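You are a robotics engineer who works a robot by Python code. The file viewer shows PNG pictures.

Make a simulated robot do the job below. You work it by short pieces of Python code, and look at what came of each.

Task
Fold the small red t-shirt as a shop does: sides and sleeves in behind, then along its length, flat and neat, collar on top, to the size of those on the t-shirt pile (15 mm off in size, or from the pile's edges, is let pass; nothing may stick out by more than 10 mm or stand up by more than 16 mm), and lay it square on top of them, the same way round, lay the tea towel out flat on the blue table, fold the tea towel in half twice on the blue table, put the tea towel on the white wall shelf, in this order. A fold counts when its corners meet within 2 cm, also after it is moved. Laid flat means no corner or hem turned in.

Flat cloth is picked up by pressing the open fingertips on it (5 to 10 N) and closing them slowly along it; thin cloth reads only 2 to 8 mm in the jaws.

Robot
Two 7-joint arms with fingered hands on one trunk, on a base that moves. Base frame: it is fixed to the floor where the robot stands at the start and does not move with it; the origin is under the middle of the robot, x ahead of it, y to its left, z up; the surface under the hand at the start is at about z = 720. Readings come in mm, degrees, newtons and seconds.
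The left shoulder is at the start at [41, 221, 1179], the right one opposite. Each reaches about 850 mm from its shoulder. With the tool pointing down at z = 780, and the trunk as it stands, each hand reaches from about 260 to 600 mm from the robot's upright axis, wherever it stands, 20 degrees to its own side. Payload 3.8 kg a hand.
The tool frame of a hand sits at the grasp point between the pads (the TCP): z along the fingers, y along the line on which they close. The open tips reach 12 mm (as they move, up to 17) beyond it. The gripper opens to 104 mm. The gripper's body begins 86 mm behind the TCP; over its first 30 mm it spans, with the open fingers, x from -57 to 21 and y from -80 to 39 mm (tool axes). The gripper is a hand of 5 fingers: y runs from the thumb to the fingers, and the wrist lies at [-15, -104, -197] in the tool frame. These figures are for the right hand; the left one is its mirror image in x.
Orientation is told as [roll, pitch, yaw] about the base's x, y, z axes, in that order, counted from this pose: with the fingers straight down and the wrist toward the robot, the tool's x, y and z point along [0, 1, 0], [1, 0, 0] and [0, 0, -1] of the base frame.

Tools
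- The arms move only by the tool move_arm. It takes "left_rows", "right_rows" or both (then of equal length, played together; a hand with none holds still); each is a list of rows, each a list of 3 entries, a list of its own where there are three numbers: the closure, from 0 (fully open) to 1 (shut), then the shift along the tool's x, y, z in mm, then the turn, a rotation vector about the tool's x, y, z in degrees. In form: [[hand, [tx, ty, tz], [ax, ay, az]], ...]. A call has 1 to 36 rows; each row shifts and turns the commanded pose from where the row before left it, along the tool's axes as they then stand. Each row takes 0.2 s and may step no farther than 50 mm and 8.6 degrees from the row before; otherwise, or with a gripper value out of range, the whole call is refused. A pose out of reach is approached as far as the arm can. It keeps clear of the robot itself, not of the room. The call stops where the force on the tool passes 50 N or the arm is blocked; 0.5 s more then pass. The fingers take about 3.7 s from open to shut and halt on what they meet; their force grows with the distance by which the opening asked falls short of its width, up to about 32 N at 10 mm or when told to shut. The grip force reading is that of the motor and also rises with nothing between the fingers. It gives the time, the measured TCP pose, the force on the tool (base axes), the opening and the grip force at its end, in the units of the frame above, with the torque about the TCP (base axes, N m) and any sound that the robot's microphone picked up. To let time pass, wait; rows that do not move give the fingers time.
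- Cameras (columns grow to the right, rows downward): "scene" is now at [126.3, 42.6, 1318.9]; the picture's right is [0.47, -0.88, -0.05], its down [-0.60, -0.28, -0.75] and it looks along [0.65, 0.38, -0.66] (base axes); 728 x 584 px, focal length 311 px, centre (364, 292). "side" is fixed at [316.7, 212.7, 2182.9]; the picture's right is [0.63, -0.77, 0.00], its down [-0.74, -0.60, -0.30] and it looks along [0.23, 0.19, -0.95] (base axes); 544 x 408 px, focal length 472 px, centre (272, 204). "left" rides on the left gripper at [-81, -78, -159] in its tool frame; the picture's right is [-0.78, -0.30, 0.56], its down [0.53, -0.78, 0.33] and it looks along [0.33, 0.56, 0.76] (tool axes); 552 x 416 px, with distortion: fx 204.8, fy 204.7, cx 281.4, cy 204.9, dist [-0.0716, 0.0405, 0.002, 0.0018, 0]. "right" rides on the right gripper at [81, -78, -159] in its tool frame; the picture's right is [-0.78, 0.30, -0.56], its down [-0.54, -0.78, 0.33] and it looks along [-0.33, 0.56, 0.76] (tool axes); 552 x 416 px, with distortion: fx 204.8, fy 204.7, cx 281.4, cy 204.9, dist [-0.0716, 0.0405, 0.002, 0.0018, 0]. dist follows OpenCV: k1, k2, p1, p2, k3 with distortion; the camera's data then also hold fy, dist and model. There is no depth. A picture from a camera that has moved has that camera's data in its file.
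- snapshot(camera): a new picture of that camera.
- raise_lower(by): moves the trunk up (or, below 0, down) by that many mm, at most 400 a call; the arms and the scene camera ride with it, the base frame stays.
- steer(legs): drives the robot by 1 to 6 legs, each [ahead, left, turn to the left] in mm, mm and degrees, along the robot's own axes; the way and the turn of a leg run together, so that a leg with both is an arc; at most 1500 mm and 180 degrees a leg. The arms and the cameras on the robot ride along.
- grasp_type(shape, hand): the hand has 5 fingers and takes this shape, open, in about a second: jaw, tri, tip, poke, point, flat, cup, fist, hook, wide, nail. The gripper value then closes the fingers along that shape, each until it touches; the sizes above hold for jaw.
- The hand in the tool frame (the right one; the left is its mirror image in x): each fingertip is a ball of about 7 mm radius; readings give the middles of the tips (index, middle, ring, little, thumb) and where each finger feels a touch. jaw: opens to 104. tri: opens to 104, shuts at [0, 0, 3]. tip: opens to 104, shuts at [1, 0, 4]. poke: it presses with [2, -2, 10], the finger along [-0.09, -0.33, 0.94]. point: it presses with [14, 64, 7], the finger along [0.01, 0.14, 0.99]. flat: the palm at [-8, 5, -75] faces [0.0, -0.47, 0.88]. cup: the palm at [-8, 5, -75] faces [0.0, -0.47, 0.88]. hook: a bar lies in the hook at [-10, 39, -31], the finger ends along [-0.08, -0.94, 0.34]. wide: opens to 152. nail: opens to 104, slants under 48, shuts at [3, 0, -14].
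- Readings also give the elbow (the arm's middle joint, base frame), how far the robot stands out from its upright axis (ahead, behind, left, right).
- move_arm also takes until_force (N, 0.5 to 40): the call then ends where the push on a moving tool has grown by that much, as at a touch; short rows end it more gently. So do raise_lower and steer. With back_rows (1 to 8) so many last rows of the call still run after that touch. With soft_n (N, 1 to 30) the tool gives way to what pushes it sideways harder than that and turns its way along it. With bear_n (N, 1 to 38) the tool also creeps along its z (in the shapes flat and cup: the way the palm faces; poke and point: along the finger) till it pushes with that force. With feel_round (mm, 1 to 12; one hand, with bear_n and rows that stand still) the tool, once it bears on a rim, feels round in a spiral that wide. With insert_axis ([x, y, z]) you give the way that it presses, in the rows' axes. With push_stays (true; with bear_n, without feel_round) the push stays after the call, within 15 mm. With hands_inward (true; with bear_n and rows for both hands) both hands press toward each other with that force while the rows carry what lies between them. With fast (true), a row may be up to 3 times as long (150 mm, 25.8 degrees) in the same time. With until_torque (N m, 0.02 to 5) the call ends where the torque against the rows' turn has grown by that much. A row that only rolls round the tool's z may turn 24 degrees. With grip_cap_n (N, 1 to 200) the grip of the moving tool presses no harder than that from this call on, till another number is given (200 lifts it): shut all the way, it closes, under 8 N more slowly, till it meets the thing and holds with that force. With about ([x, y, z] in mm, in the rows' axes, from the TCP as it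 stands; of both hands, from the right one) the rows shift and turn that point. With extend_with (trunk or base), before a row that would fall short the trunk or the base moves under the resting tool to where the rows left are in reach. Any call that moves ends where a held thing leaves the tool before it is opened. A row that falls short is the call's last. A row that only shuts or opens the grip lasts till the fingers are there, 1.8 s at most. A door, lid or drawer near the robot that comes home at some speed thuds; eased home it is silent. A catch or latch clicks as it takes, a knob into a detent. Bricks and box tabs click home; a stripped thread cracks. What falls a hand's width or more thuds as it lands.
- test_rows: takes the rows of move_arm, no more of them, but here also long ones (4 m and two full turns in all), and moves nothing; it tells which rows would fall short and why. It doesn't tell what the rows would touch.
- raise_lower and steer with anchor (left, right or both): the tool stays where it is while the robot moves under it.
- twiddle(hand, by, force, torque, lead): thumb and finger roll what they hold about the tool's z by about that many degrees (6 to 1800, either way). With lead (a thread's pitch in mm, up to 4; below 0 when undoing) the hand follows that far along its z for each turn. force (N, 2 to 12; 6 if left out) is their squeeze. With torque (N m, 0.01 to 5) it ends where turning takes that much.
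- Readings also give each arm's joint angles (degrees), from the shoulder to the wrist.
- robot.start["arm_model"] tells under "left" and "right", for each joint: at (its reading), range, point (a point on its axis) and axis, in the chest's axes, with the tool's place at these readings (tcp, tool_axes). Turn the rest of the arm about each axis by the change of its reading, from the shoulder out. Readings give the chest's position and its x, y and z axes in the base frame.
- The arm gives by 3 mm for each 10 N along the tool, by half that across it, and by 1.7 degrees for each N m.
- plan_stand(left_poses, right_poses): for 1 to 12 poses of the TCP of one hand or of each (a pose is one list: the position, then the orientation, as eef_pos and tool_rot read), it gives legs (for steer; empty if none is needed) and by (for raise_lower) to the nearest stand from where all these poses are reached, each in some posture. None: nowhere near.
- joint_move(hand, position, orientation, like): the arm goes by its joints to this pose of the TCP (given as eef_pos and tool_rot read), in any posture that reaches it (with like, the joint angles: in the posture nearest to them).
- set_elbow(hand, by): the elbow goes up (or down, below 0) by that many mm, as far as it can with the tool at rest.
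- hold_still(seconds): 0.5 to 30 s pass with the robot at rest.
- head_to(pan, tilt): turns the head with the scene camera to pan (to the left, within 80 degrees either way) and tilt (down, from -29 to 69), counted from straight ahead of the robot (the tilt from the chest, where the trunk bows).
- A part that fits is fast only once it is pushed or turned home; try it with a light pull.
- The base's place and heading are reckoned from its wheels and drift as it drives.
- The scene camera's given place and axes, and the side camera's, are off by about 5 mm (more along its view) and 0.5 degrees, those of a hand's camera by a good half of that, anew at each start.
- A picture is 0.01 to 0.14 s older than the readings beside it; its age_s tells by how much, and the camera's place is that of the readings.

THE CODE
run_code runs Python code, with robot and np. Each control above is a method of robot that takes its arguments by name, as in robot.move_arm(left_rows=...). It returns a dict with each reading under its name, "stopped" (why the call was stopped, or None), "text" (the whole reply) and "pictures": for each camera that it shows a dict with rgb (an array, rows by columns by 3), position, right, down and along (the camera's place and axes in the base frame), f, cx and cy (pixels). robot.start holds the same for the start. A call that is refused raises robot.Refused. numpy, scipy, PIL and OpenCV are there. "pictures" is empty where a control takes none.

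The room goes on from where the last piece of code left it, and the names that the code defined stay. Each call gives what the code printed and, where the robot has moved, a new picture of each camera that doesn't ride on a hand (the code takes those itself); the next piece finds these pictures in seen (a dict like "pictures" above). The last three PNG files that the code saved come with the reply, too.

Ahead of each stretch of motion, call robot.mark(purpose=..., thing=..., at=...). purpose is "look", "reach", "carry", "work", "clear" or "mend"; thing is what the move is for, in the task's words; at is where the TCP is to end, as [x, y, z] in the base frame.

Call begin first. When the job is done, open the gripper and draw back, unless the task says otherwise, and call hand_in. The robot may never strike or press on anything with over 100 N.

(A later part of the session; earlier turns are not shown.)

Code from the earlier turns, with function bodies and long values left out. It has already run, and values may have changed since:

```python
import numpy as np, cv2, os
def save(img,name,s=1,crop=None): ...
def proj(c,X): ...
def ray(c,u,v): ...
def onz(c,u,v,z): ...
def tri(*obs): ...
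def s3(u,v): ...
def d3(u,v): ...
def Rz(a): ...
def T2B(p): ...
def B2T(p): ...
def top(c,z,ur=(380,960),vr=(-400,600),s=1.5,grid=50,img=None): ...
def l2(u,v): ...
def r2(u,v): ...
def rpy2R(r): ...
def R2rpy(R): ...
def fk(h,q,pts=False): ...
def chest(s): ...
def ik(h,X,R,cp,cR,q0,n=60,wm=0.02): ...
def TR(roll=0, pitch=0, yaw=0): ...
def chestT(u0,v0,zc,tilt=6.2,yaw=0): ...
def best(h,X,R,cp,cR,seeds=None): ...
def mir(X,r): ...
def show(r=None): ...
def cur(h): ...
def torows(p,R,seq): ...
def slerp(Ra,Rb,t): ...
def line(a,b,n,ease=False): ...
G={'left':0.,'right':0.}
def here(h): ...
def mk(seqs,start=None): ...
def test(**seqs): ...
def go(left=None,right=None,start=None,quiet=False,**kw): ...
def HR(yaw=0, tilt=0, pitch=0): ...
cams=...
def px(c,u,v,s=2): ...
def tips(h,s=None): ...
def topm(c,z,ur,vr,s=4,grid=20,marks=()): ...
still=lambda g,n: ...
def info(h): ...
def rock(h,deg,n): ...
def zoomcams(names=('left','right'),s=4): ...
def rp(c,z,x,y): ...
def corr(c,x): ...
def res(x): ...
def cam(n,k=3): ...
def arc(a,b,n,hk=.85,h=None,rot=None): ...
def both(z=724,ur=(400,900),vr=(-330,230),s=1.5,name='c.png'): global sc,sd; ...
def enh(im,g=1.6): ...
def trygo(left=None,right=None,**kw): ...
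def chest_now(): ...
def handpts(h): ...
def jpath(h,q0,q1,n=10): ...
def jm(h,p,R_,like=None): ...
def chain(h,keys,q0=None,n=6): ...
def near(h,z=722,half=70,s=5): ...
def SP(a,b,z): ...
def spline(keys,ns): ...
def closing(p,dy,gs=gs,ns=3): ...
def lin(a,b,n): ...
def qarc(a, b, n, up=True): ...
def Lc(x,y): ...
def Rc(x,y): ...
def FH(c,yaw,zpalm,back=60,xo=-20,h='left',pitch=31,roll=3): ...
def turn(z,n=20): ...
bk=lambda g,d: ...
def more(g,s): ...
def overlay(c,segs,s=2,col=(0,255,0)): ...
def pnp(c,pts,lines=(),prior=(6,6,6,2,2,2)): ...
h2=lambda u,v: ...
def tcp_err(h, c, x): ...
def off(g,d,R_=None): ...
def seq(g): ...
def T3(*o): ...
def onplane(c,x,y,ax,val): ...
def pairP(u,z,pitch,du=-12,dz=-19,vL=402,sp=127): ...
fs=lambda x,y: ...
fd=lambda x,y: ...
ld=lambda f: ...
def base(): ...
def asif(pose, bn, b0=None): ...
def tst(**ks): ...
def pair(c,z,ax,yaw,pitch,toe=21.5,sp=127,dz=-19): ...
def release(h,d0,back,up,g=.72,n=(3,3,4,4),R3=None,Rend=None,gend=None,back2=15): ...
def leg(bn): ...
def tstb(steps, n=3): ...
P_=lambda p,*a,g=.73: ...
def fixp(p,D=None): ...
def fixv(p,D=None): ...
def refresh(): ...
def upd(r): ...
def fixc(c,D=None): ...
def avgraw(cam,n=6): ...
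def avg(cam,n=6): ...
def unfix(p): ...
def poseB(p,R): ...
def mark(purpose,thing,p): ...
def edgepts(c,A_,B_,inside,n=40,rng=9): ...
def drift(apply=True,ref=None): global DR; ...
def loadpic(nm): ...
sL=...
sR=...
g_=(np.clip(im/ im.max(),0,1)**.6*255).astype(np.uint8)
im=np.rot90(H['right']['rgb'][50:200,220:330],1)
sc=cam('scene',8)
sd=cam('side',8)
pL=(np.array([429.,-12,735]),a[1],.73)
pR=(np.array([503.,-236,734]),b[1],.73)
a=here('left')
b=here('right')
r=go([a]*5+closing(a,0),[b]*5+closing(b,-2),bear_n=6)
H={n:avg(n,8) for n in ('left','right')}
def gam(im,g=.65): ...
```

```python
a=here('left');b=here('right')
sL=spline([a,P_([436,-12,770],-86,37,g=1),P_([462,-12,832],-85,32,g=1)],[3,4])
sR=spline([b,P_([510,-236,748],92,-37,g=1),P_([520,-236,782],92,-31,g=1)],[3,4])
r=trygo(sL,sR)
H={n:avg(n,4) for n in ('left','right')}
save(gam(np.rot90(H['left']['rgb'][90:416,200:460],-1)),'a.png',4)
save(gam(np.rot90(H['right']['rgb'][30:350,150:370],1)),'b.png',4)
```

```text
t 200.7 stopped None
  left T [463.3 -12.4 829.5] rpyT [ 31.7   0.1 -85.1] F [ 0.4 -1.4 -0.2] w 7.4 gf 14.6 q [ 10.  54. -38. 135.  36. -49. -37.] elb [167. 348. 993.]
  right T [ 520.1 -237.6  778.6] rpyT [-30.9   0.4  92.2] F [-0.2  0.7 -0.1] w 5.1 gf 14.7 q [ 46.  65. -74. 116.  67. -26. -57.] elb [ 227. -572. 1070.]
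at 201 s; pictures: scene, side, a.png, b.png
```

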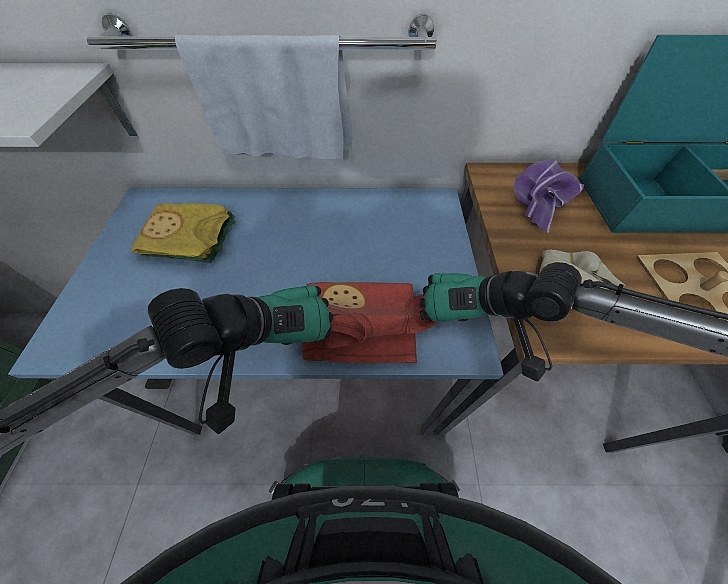

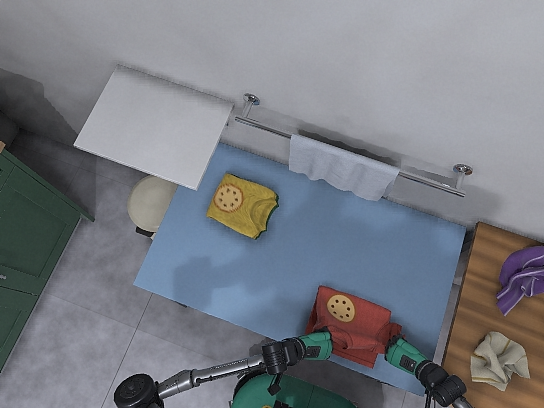

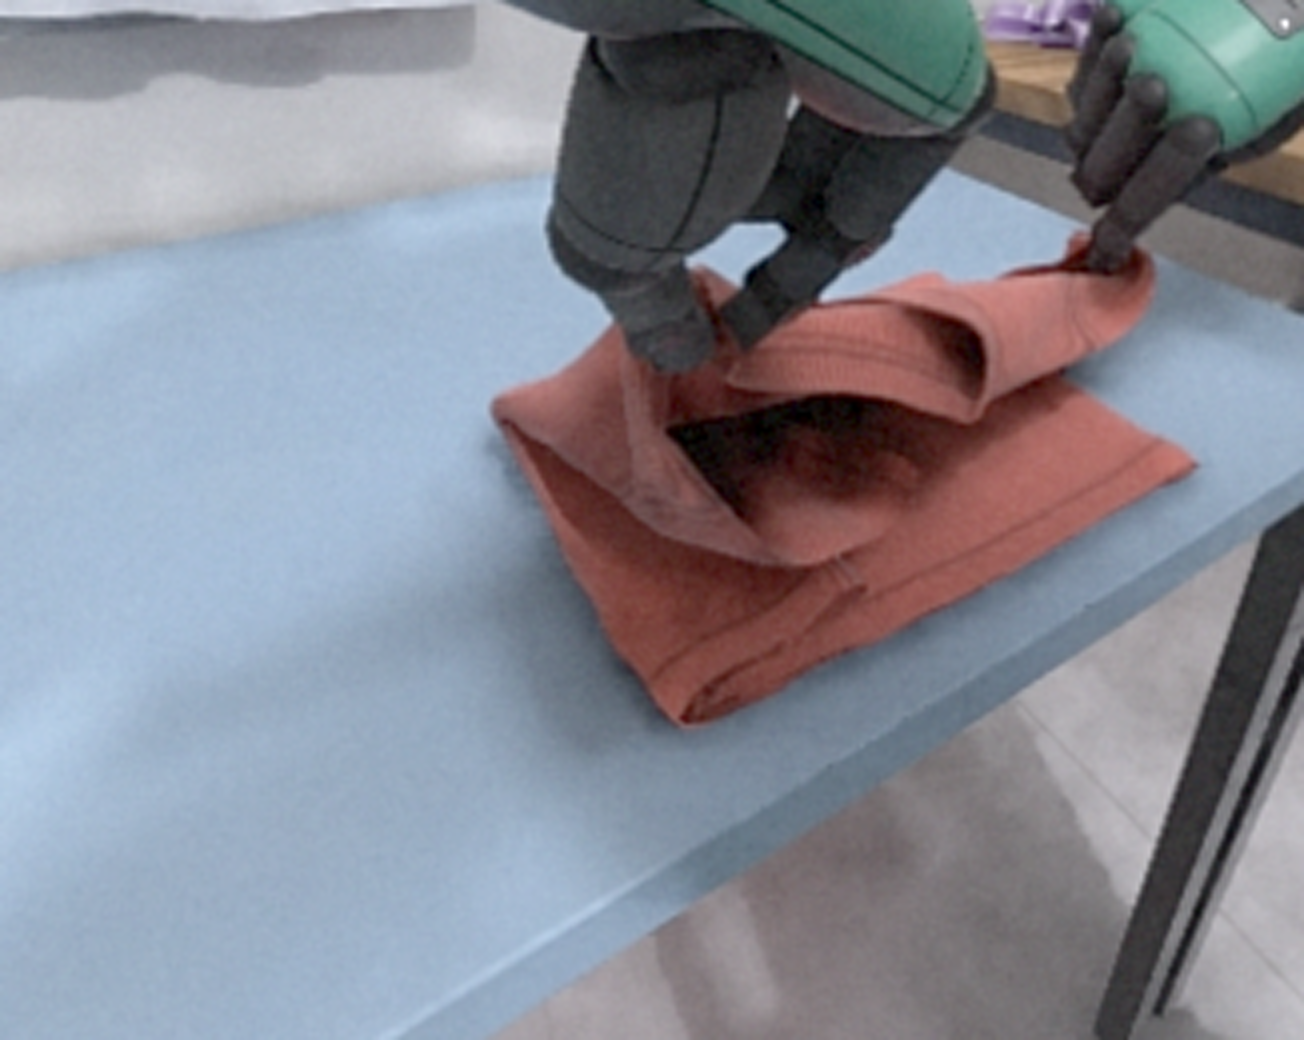

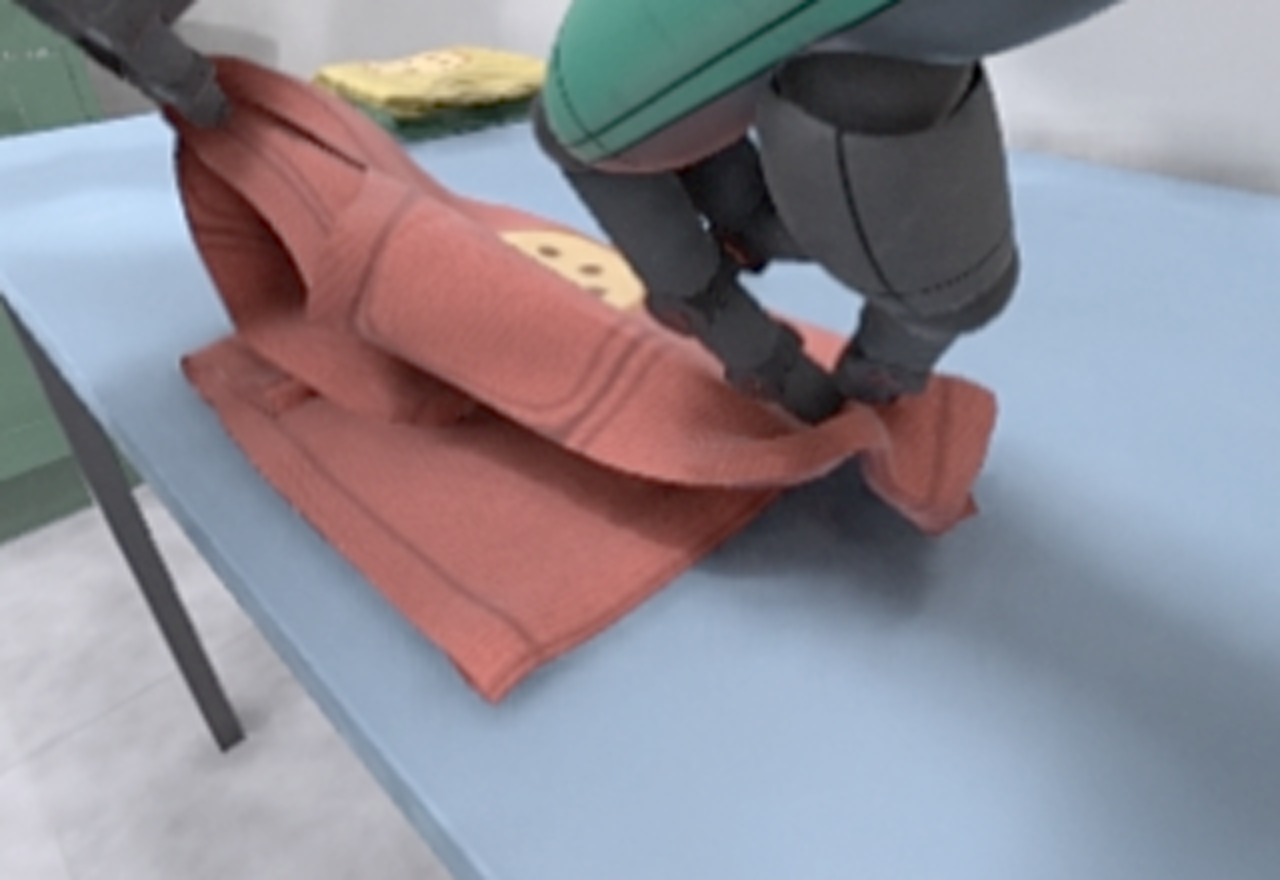

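```python
a=here('left');b=here('right')
sL=spline([a,P_([500,-12,876],-84,26,g=1),P_([556,-12,906],-83,18,g=1)],[3,4])
sR=spline([b,P_([533,-236,804],91,-24,g=1),P_([550,-234,820],90,-14,g=1)],[3,4])
r=trygo(sL,sR,quiet=True)
r=upd(robot.steer(legs=[[122,0,0]]));show();print(base())
sL=spline([here('left'),P_([750,-12,864],-79,2,g=1),P_([796,-12,806],-75,-8,g=1),P_([814,-12,772],-73,-12,g=1)],[4,4,4])
sR=spline([here('right'),P_([705,-234,793],88,8,g=1),P_([726,-236,763],86,22,g=1),P_([735,-236,746],85,30,g=1)],[4,4,4])
print(tst(left=sL[3::4],right=sR[3::4]))
H={n:avg(n,4) for n in ('left','right')}
save(gam(np.rot90(H['left']['rgb'][90:416,200:520],-1)),'a.png',3)
save(gam(np.rot90(H['right']['rgb'][30:350,120:370],1)),'b.png',3)
```

```text
t 205.0 stopped None
  left T [677.8 -12.3 905.7] rpyT [ 18.1  -0.1 -83. ] F [ 0.5 -0.8 -0.6] w 7.4 gf 14.4 q [ 37.  42. -36. 117.  63. -72. -40.] elb [393. 303. 994.]
  right T [ 673.6 -234.3  819.8] rpyT [-14.   -0.3  90.2] F [-0.1  0.6  0.3] w 5.1 gf 14.0 q [ 56.  57. -70. 105.  89. -48. -60.] elb [ 393. -551. 1071.]
[212.31325349 -95.62880424  -0.42929703]
right hand would fall short: row 11, 12 (row 11: the arm is stretched; short by 5.0 mm and 2.0 degrees; the last pose is in reach with the trunk moved by -100.0 mm; with extend_with the robot looks for a place from which the rows are in reach)
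at 205 s; pictures: scene, side, a.png, b.png
```

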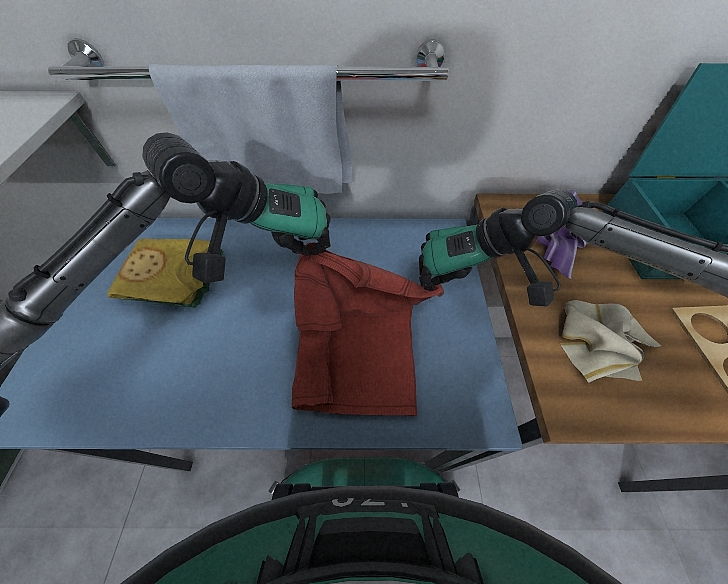

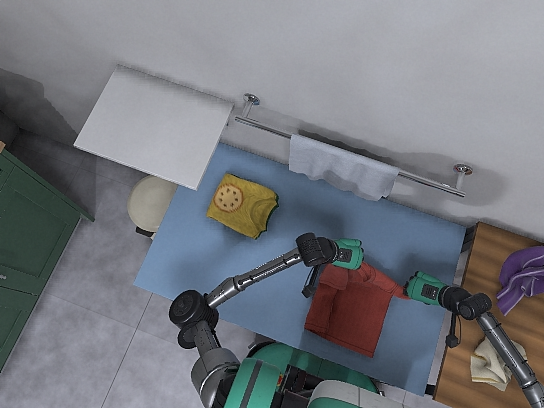

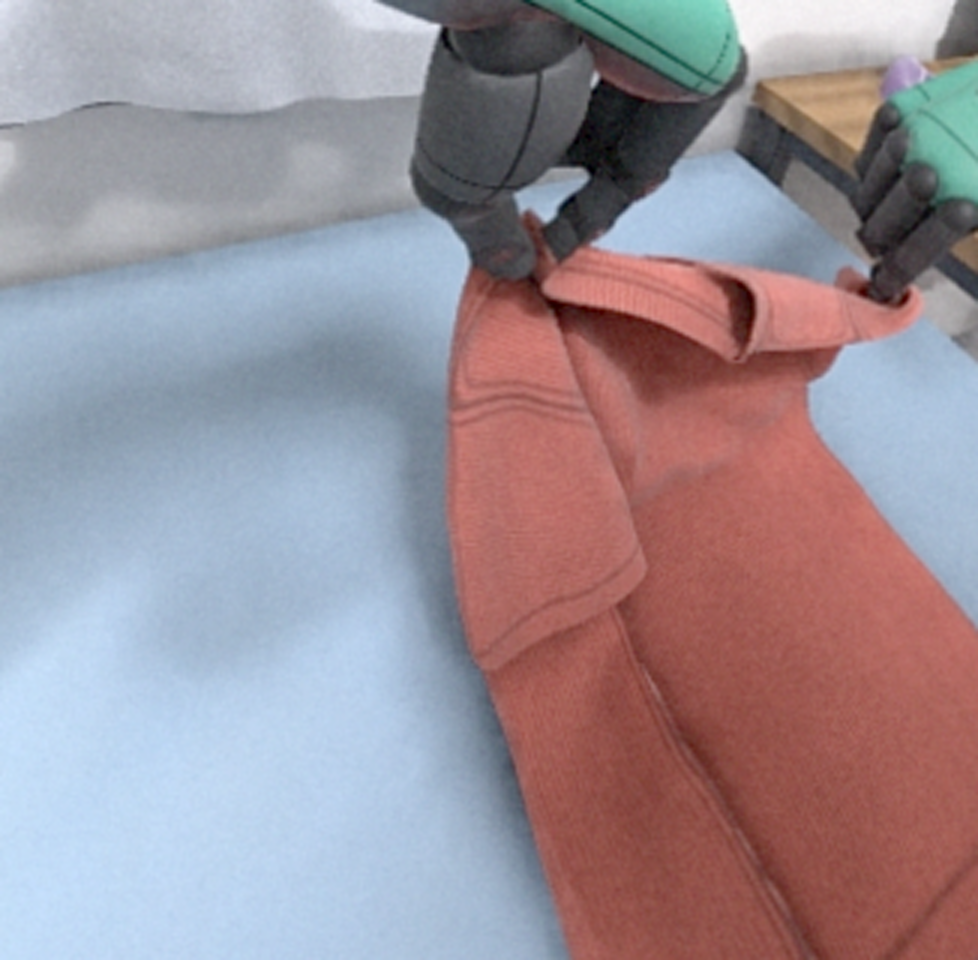

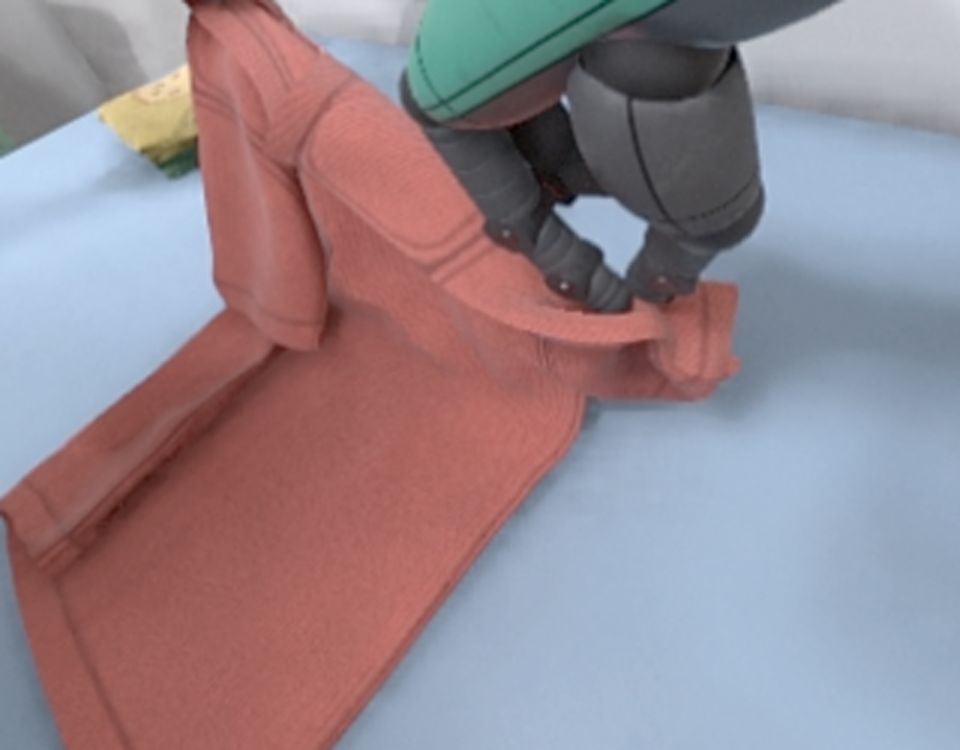

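```python
drift();both(724,(400,900),(-330,120),1.7);print(base(),cur('left')[0],cur('right')[0])
```

```text
drift [-5.42 -2.54 -0.45] n 76 mad 0.65
[213.92116118 -92.52725511  -0.45320281] [679.42115605  -9.35806144 905.7       ] [ 675.13456509 -231.37334275  819.8       ]
at 205 s; pictures: c.png
```

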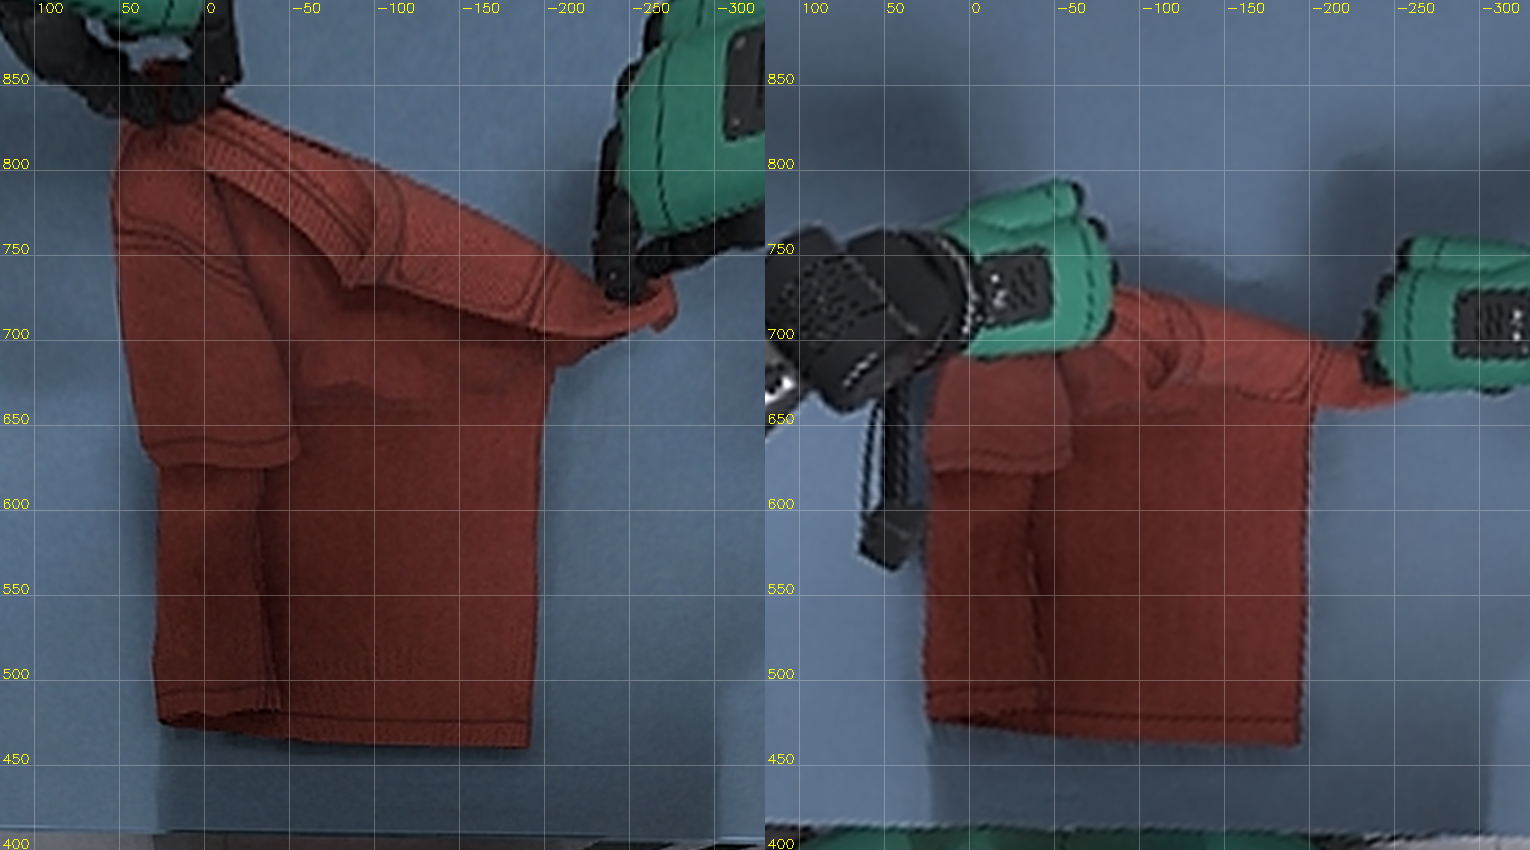

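```python
for (ul,zl,yl,tl) in [(840,775,-70,-5),(840,775,-62,-10),(835,785,-55,-15),(845,770,-50,-10)]:
    k=[P_([770,-9,872],-77,4,g=1),P_([ul,-9,zl],yl,tl,g=1),P_([ul+16,-7,zl+3],yl,tl,g=.6)]
    w=k[-1][0]+k[-1][1]@[15,-104,-197]
    print('L',ul,zl,yl,tl,w.round(),tst(left=k)[:120])
for (yr,tr) in [(80,15),(70,20),(60,25),(60,32),(50,30)]:
    k=[P_([725,-231,795],85,5,g=1),P_([765,-231,746],yr,tr,g=1),P_([785,-235,752],yr,tr,g=.6)]
    w=k[-1][0]+k[-1][1]@[-15,-104,-197]
    print('R',yr,tr,w.round(),tst(right=k)[:120])
```

```text
L 840 775 -70 -5 [851. 102. 973.] left hand would fall short: row 11, 12 (row 11: the arm is stretched; short by 4.0 mm and 0.0 degrees; the last pose is 
L 840 775 -62 -10 [850. 108. 969.] left hand would fall short: row 11, 12 (row 11: the arm is stretched; short by 5.0 mm and 0.0 degrees; the last pose is 
L 835 785 -55 -15 [845. 116. 974.] every row is in reach
L 845 770 -50 -10 [832. 104. 964.] every row is in reach
R 80 15 [ 831. -349.  938.] right hand would fall short: row 12 (row 12: the arm is stretched; short by 6.0 mm and 0.0 degrees; the last pose is in 
R 70 20 [ 826. -361.  932.] right hand would fall short: row 12 (row 12: the arm is stretched; short by 4.0 mm and 0.0 degrees; the last pose is in 
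R 60 25 [ 817. -373.  924.] every row is in reach
R 60 32 [ 834. -384.  911.] right hand would fall short: row 8, 9, 10, 11, 12 (row 8: the arm is stretched; short by 4.0 mm and 2.0 degrees; the las
R 50 30 [ 804. -386.  915.] every row is in reach
at 205 s; pictures: scene, side
```

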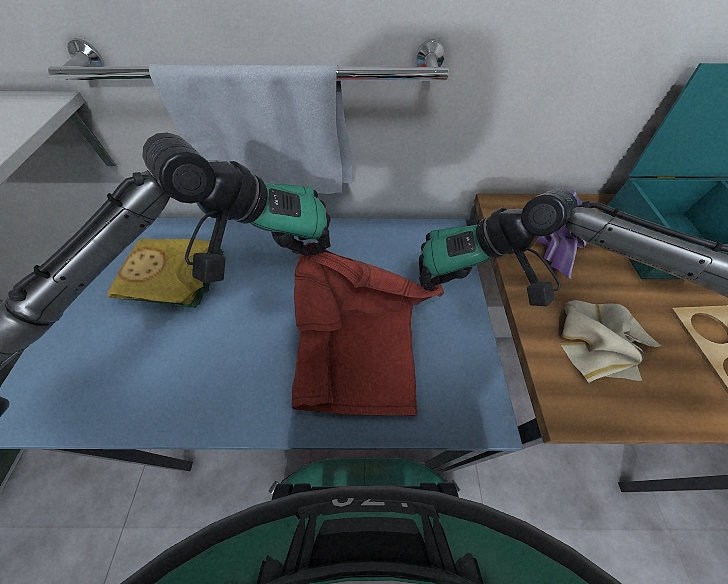

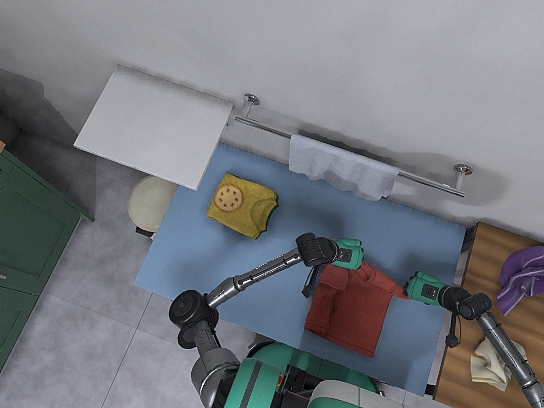

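```python
sL=spline([here('left'),P_([750,-9,876],-78,6,g=1),P_([795,-9,836],-70,-6,g=1),P_([812,-9,812],-66,-11,g=1)],[4,4,3])
sR=spline([here('right'),P_([722,-231,794],82,6,g=1),P_([752,-232,764],68,19,g=1),P_([764,-233,748],60,26,g=1)],[4,4,3])
r=trygo(sL,sR)
H={n:avg(n,4) for n in ('left','right')}
save(gam(np.rot90(H['left']['rgb'][90:416,200:520],-1)),'a.png',3)
save(gam(np.rot90(H['right']['rgb'][30:350,120:370],1)),'b.png',3);both(724,(400,900),(-330,120),1.7)
```

```text
t 207.0 stopped stopped in row 8 (right hand): the held thing left the tool; the commanded pose is now the measured one
  left T [793.3  -9.7 838.6] rpyT [ -5.5   0.1 -70.6] F [ 0.2  0.  -0.1] w 5.5 gf 14.1 q [ 55.  21. -38.  65.  72. -76. -47.] elb [ 480.  210. 1011.]
  right T [ 750.6 -231.4  765.2] rpyT [18.6 -0.1 68.6] F [-0.2  0.8 -0.1] w 0.0 gf 12.5 q [ 62.  30. -67.  53. 106. -68. -56.] elb [ 478. -439. 1039.]
at 208 s; pictures: scene, side, a.png, b.png, c.png
```

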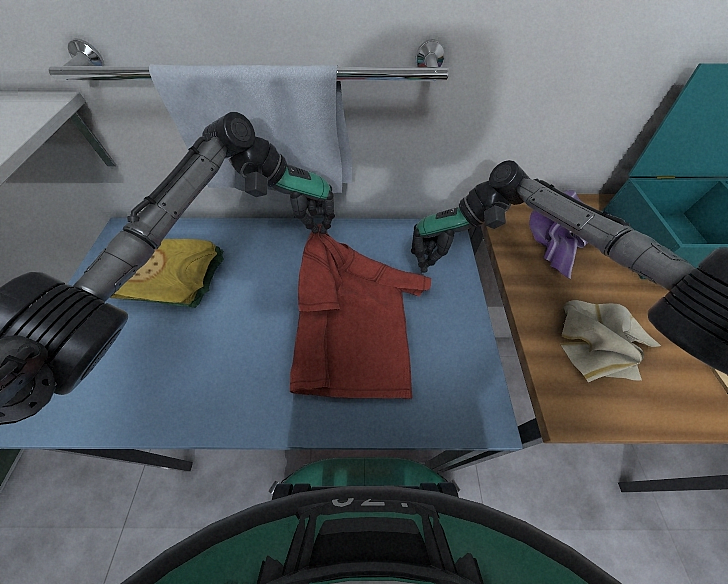

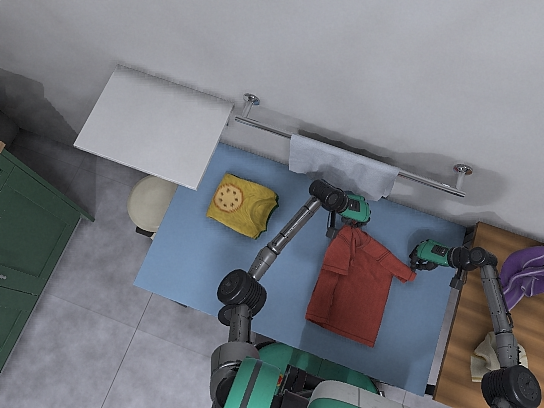

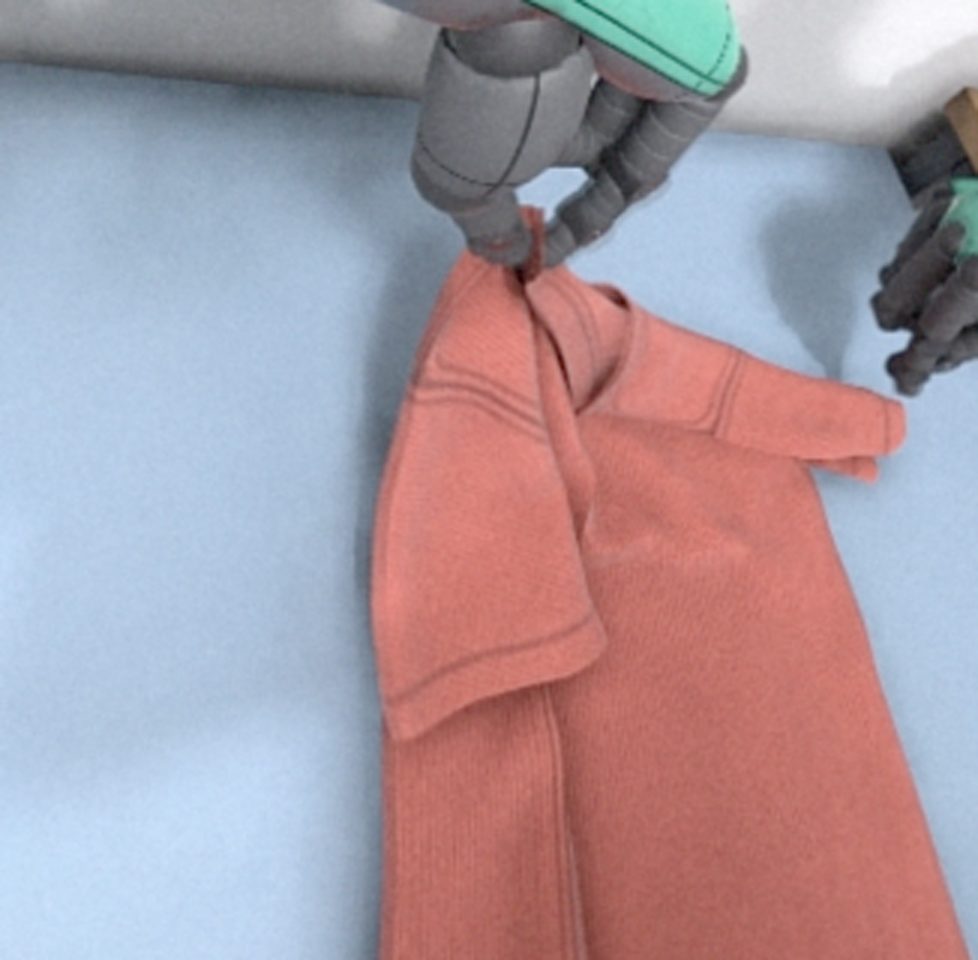

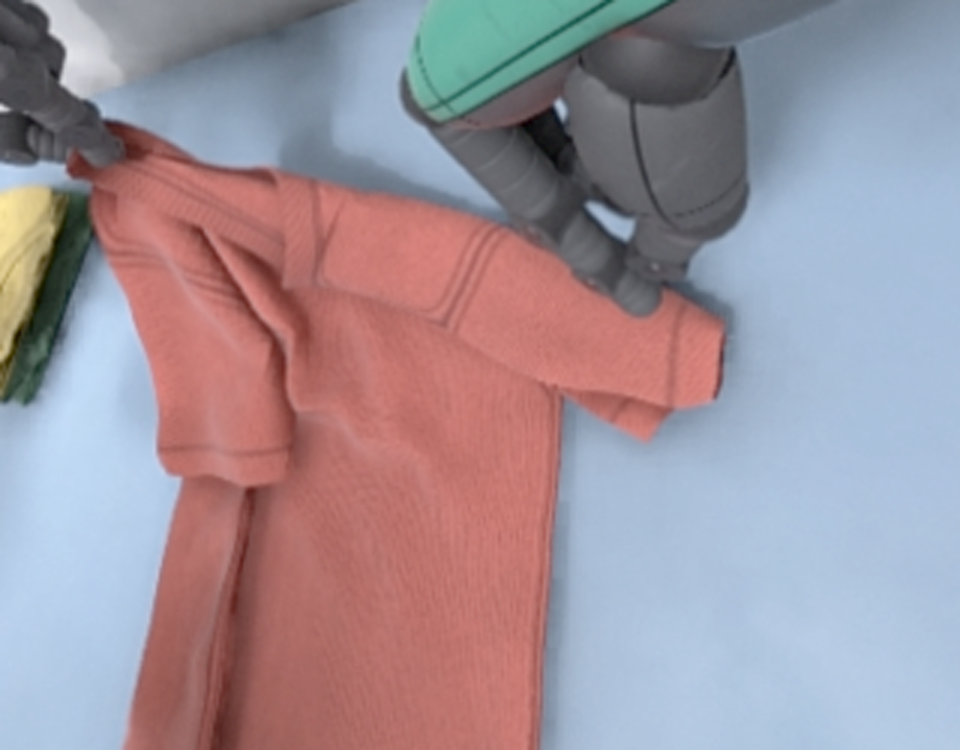

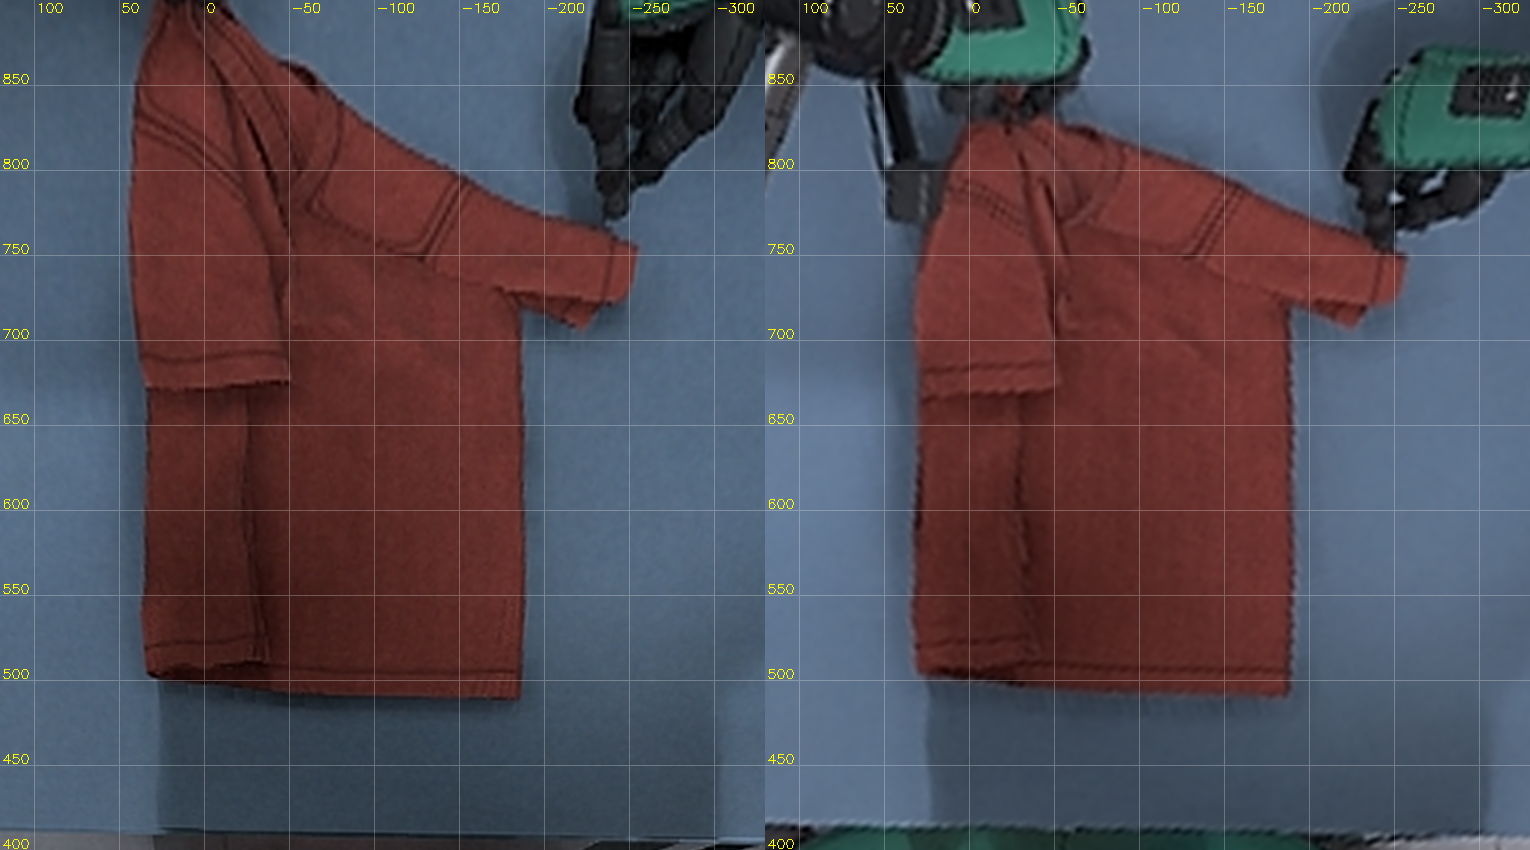

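```python
b=here('right');b=(b[0],b[1],.95)
kR=[b,P_([700,-200,800],70,10,g=.55),P_([570,-85,785],86,0,-1,g=.12),P_([548,-70,742],90,0,-2,g=.1)]
sR=spline(kR,[5,7,4])
print(tst(right=kR[1:]+[P_([472,-70,730],90,0,-2,g=.1)],left=[here('left')]*3+[P_([802,-9,748],-64,-12,g=1)]))
r=trygo(right=sR)
if r: info('right');both(724,(400,900),(-330,120),1.7)
```

```text
every row is in reach
t 211.7 stopped None
  left T [792.7  -9.3 838.8] rpyT [ -5.2   0.1 -70.5] F [ 0.   0.  -0.3] w 5.5 gf 14.5 q [ 54.  21. -38.  66.  71. -76. -47.] elb [ 479.  211. 1010.]
  right T [547.4 -70.2 741.7] rpyT [-0.1  2.  90.1] F [-0.4 -0.2  0.2] w 95.5 gf 0.0 q [ 53.  36. -84. 107.  65. -49. -25.] elb [ 437. -466. 1008.]
  right Ftool [ 0.4 -0.2 -0.2] Mtool [-0.005 -0.043  0.032] tips [[0.0, 53.0, 3.2], [-0.3, -55.1, 2.8]] tipz [736.7 740.8] touch None
at 212 s; pictures: scene, side, c.png
```

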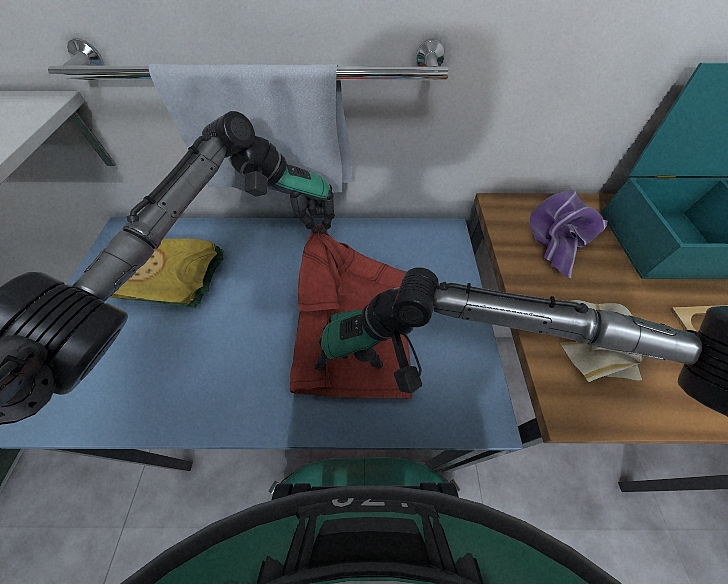

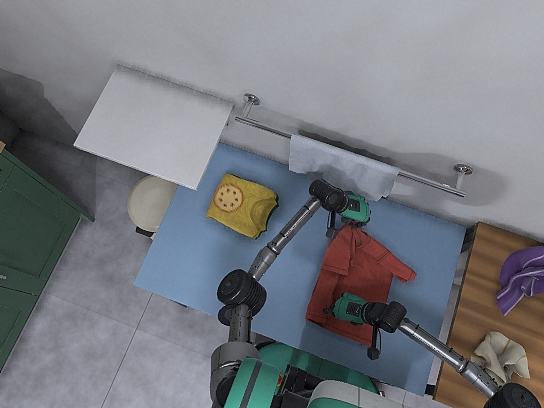

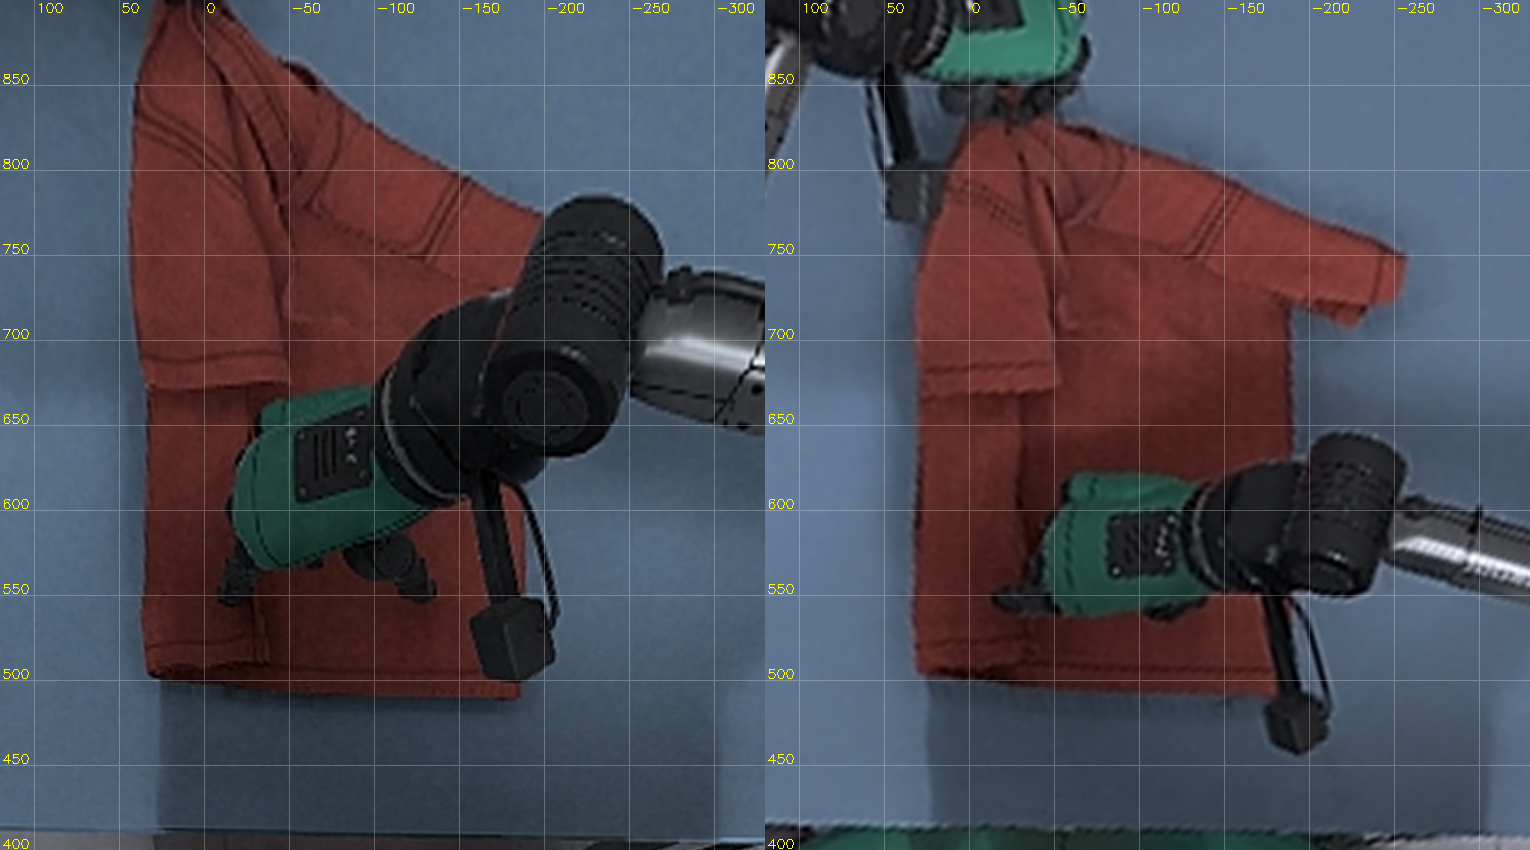

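```python
b=here('right');k=P_([547,-70,731],90,0,.8,g=.1)
r=go(right=lin(b,k,2)+[k]*4,bear_n=4);info('right')
b=here('right');e=(b[0]+[-75,0,-1.2],b[1],b[2]);b=(b[0]+[0,0,-1.2],b[1],b[2])
sL=spline([here('left'),P_([796,-7,795],-67,-9,g=1),P_([800,-5,750],-64,-12,g=1)],[6,6])
r=trygo(sL,line(b,e,12,True));info('right')
H={n:avg(n,4) for n in ('left','right')}
save(gam(np.rot90(H['left']['rgb'][90:416,200:520],-1)),'a.png',3)
save(H['right']['rgb'],'b.png',2);both(724,(400,900),(-330,120),1.7)
```

```text
t 213.3 stopped None
  left T [792.6  -9.4 838.8] rpyT [ -5.2   0.1 -70.5] F [-0.  -0.1 -0.4] w 5.5 gf 14.3 q [ 54.  21. -38.  66.  71. -76. -47.] elb [ 479.  211. 1010.]
  right T [547.8 -69.2 729.9] rpyT [-0.2 -0.9 90. ] F [-0.3  0.6  4. ] w 95.2 gf 0.0 q [ 51.  37. -83. 105.  67. -45. -29.] elb [ 431. -469. 1003.]
  right Ftool [ 0.3  0.7 -4. ] Mtool [ 0.007 -0.051  0.009] tips [[0.5, 51.6, 4.3], [-0.3, -55.1, 2.8]] tipz [726.4 726.2] touch None
t 216.4 stopped None
  left T [799.4  -5.9 750.6] rpyT [-12.2  -0.1 -64.3] F [-1.1 -0.1  0.1] w 5.5 gf 14.4 q [ 55.  13. -37.  42.  73. -69. -56.] elb [ 488.  173. 1007.]
  right T [473.5 -68.9 729.4] rpyT [-0.1 -0.9 90. ] F [2.1 0.3 4.8] w 85.0 gf 0.4 q [ 45.  41. -85. 117.  52. -45. -17.] elb [ 401. -487.  993.]
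  right Ftool [-2.1  0.4 -4.8] Mtool [ 0.118 -0.033  0.009] tips [[-0.4, 49.2, 4.4], [-1.0, -46.0, 2.8]] tipz [725.8 725.9] touch None
at 216 s; pictures: scene, side, a.png, b.png, c.png
```

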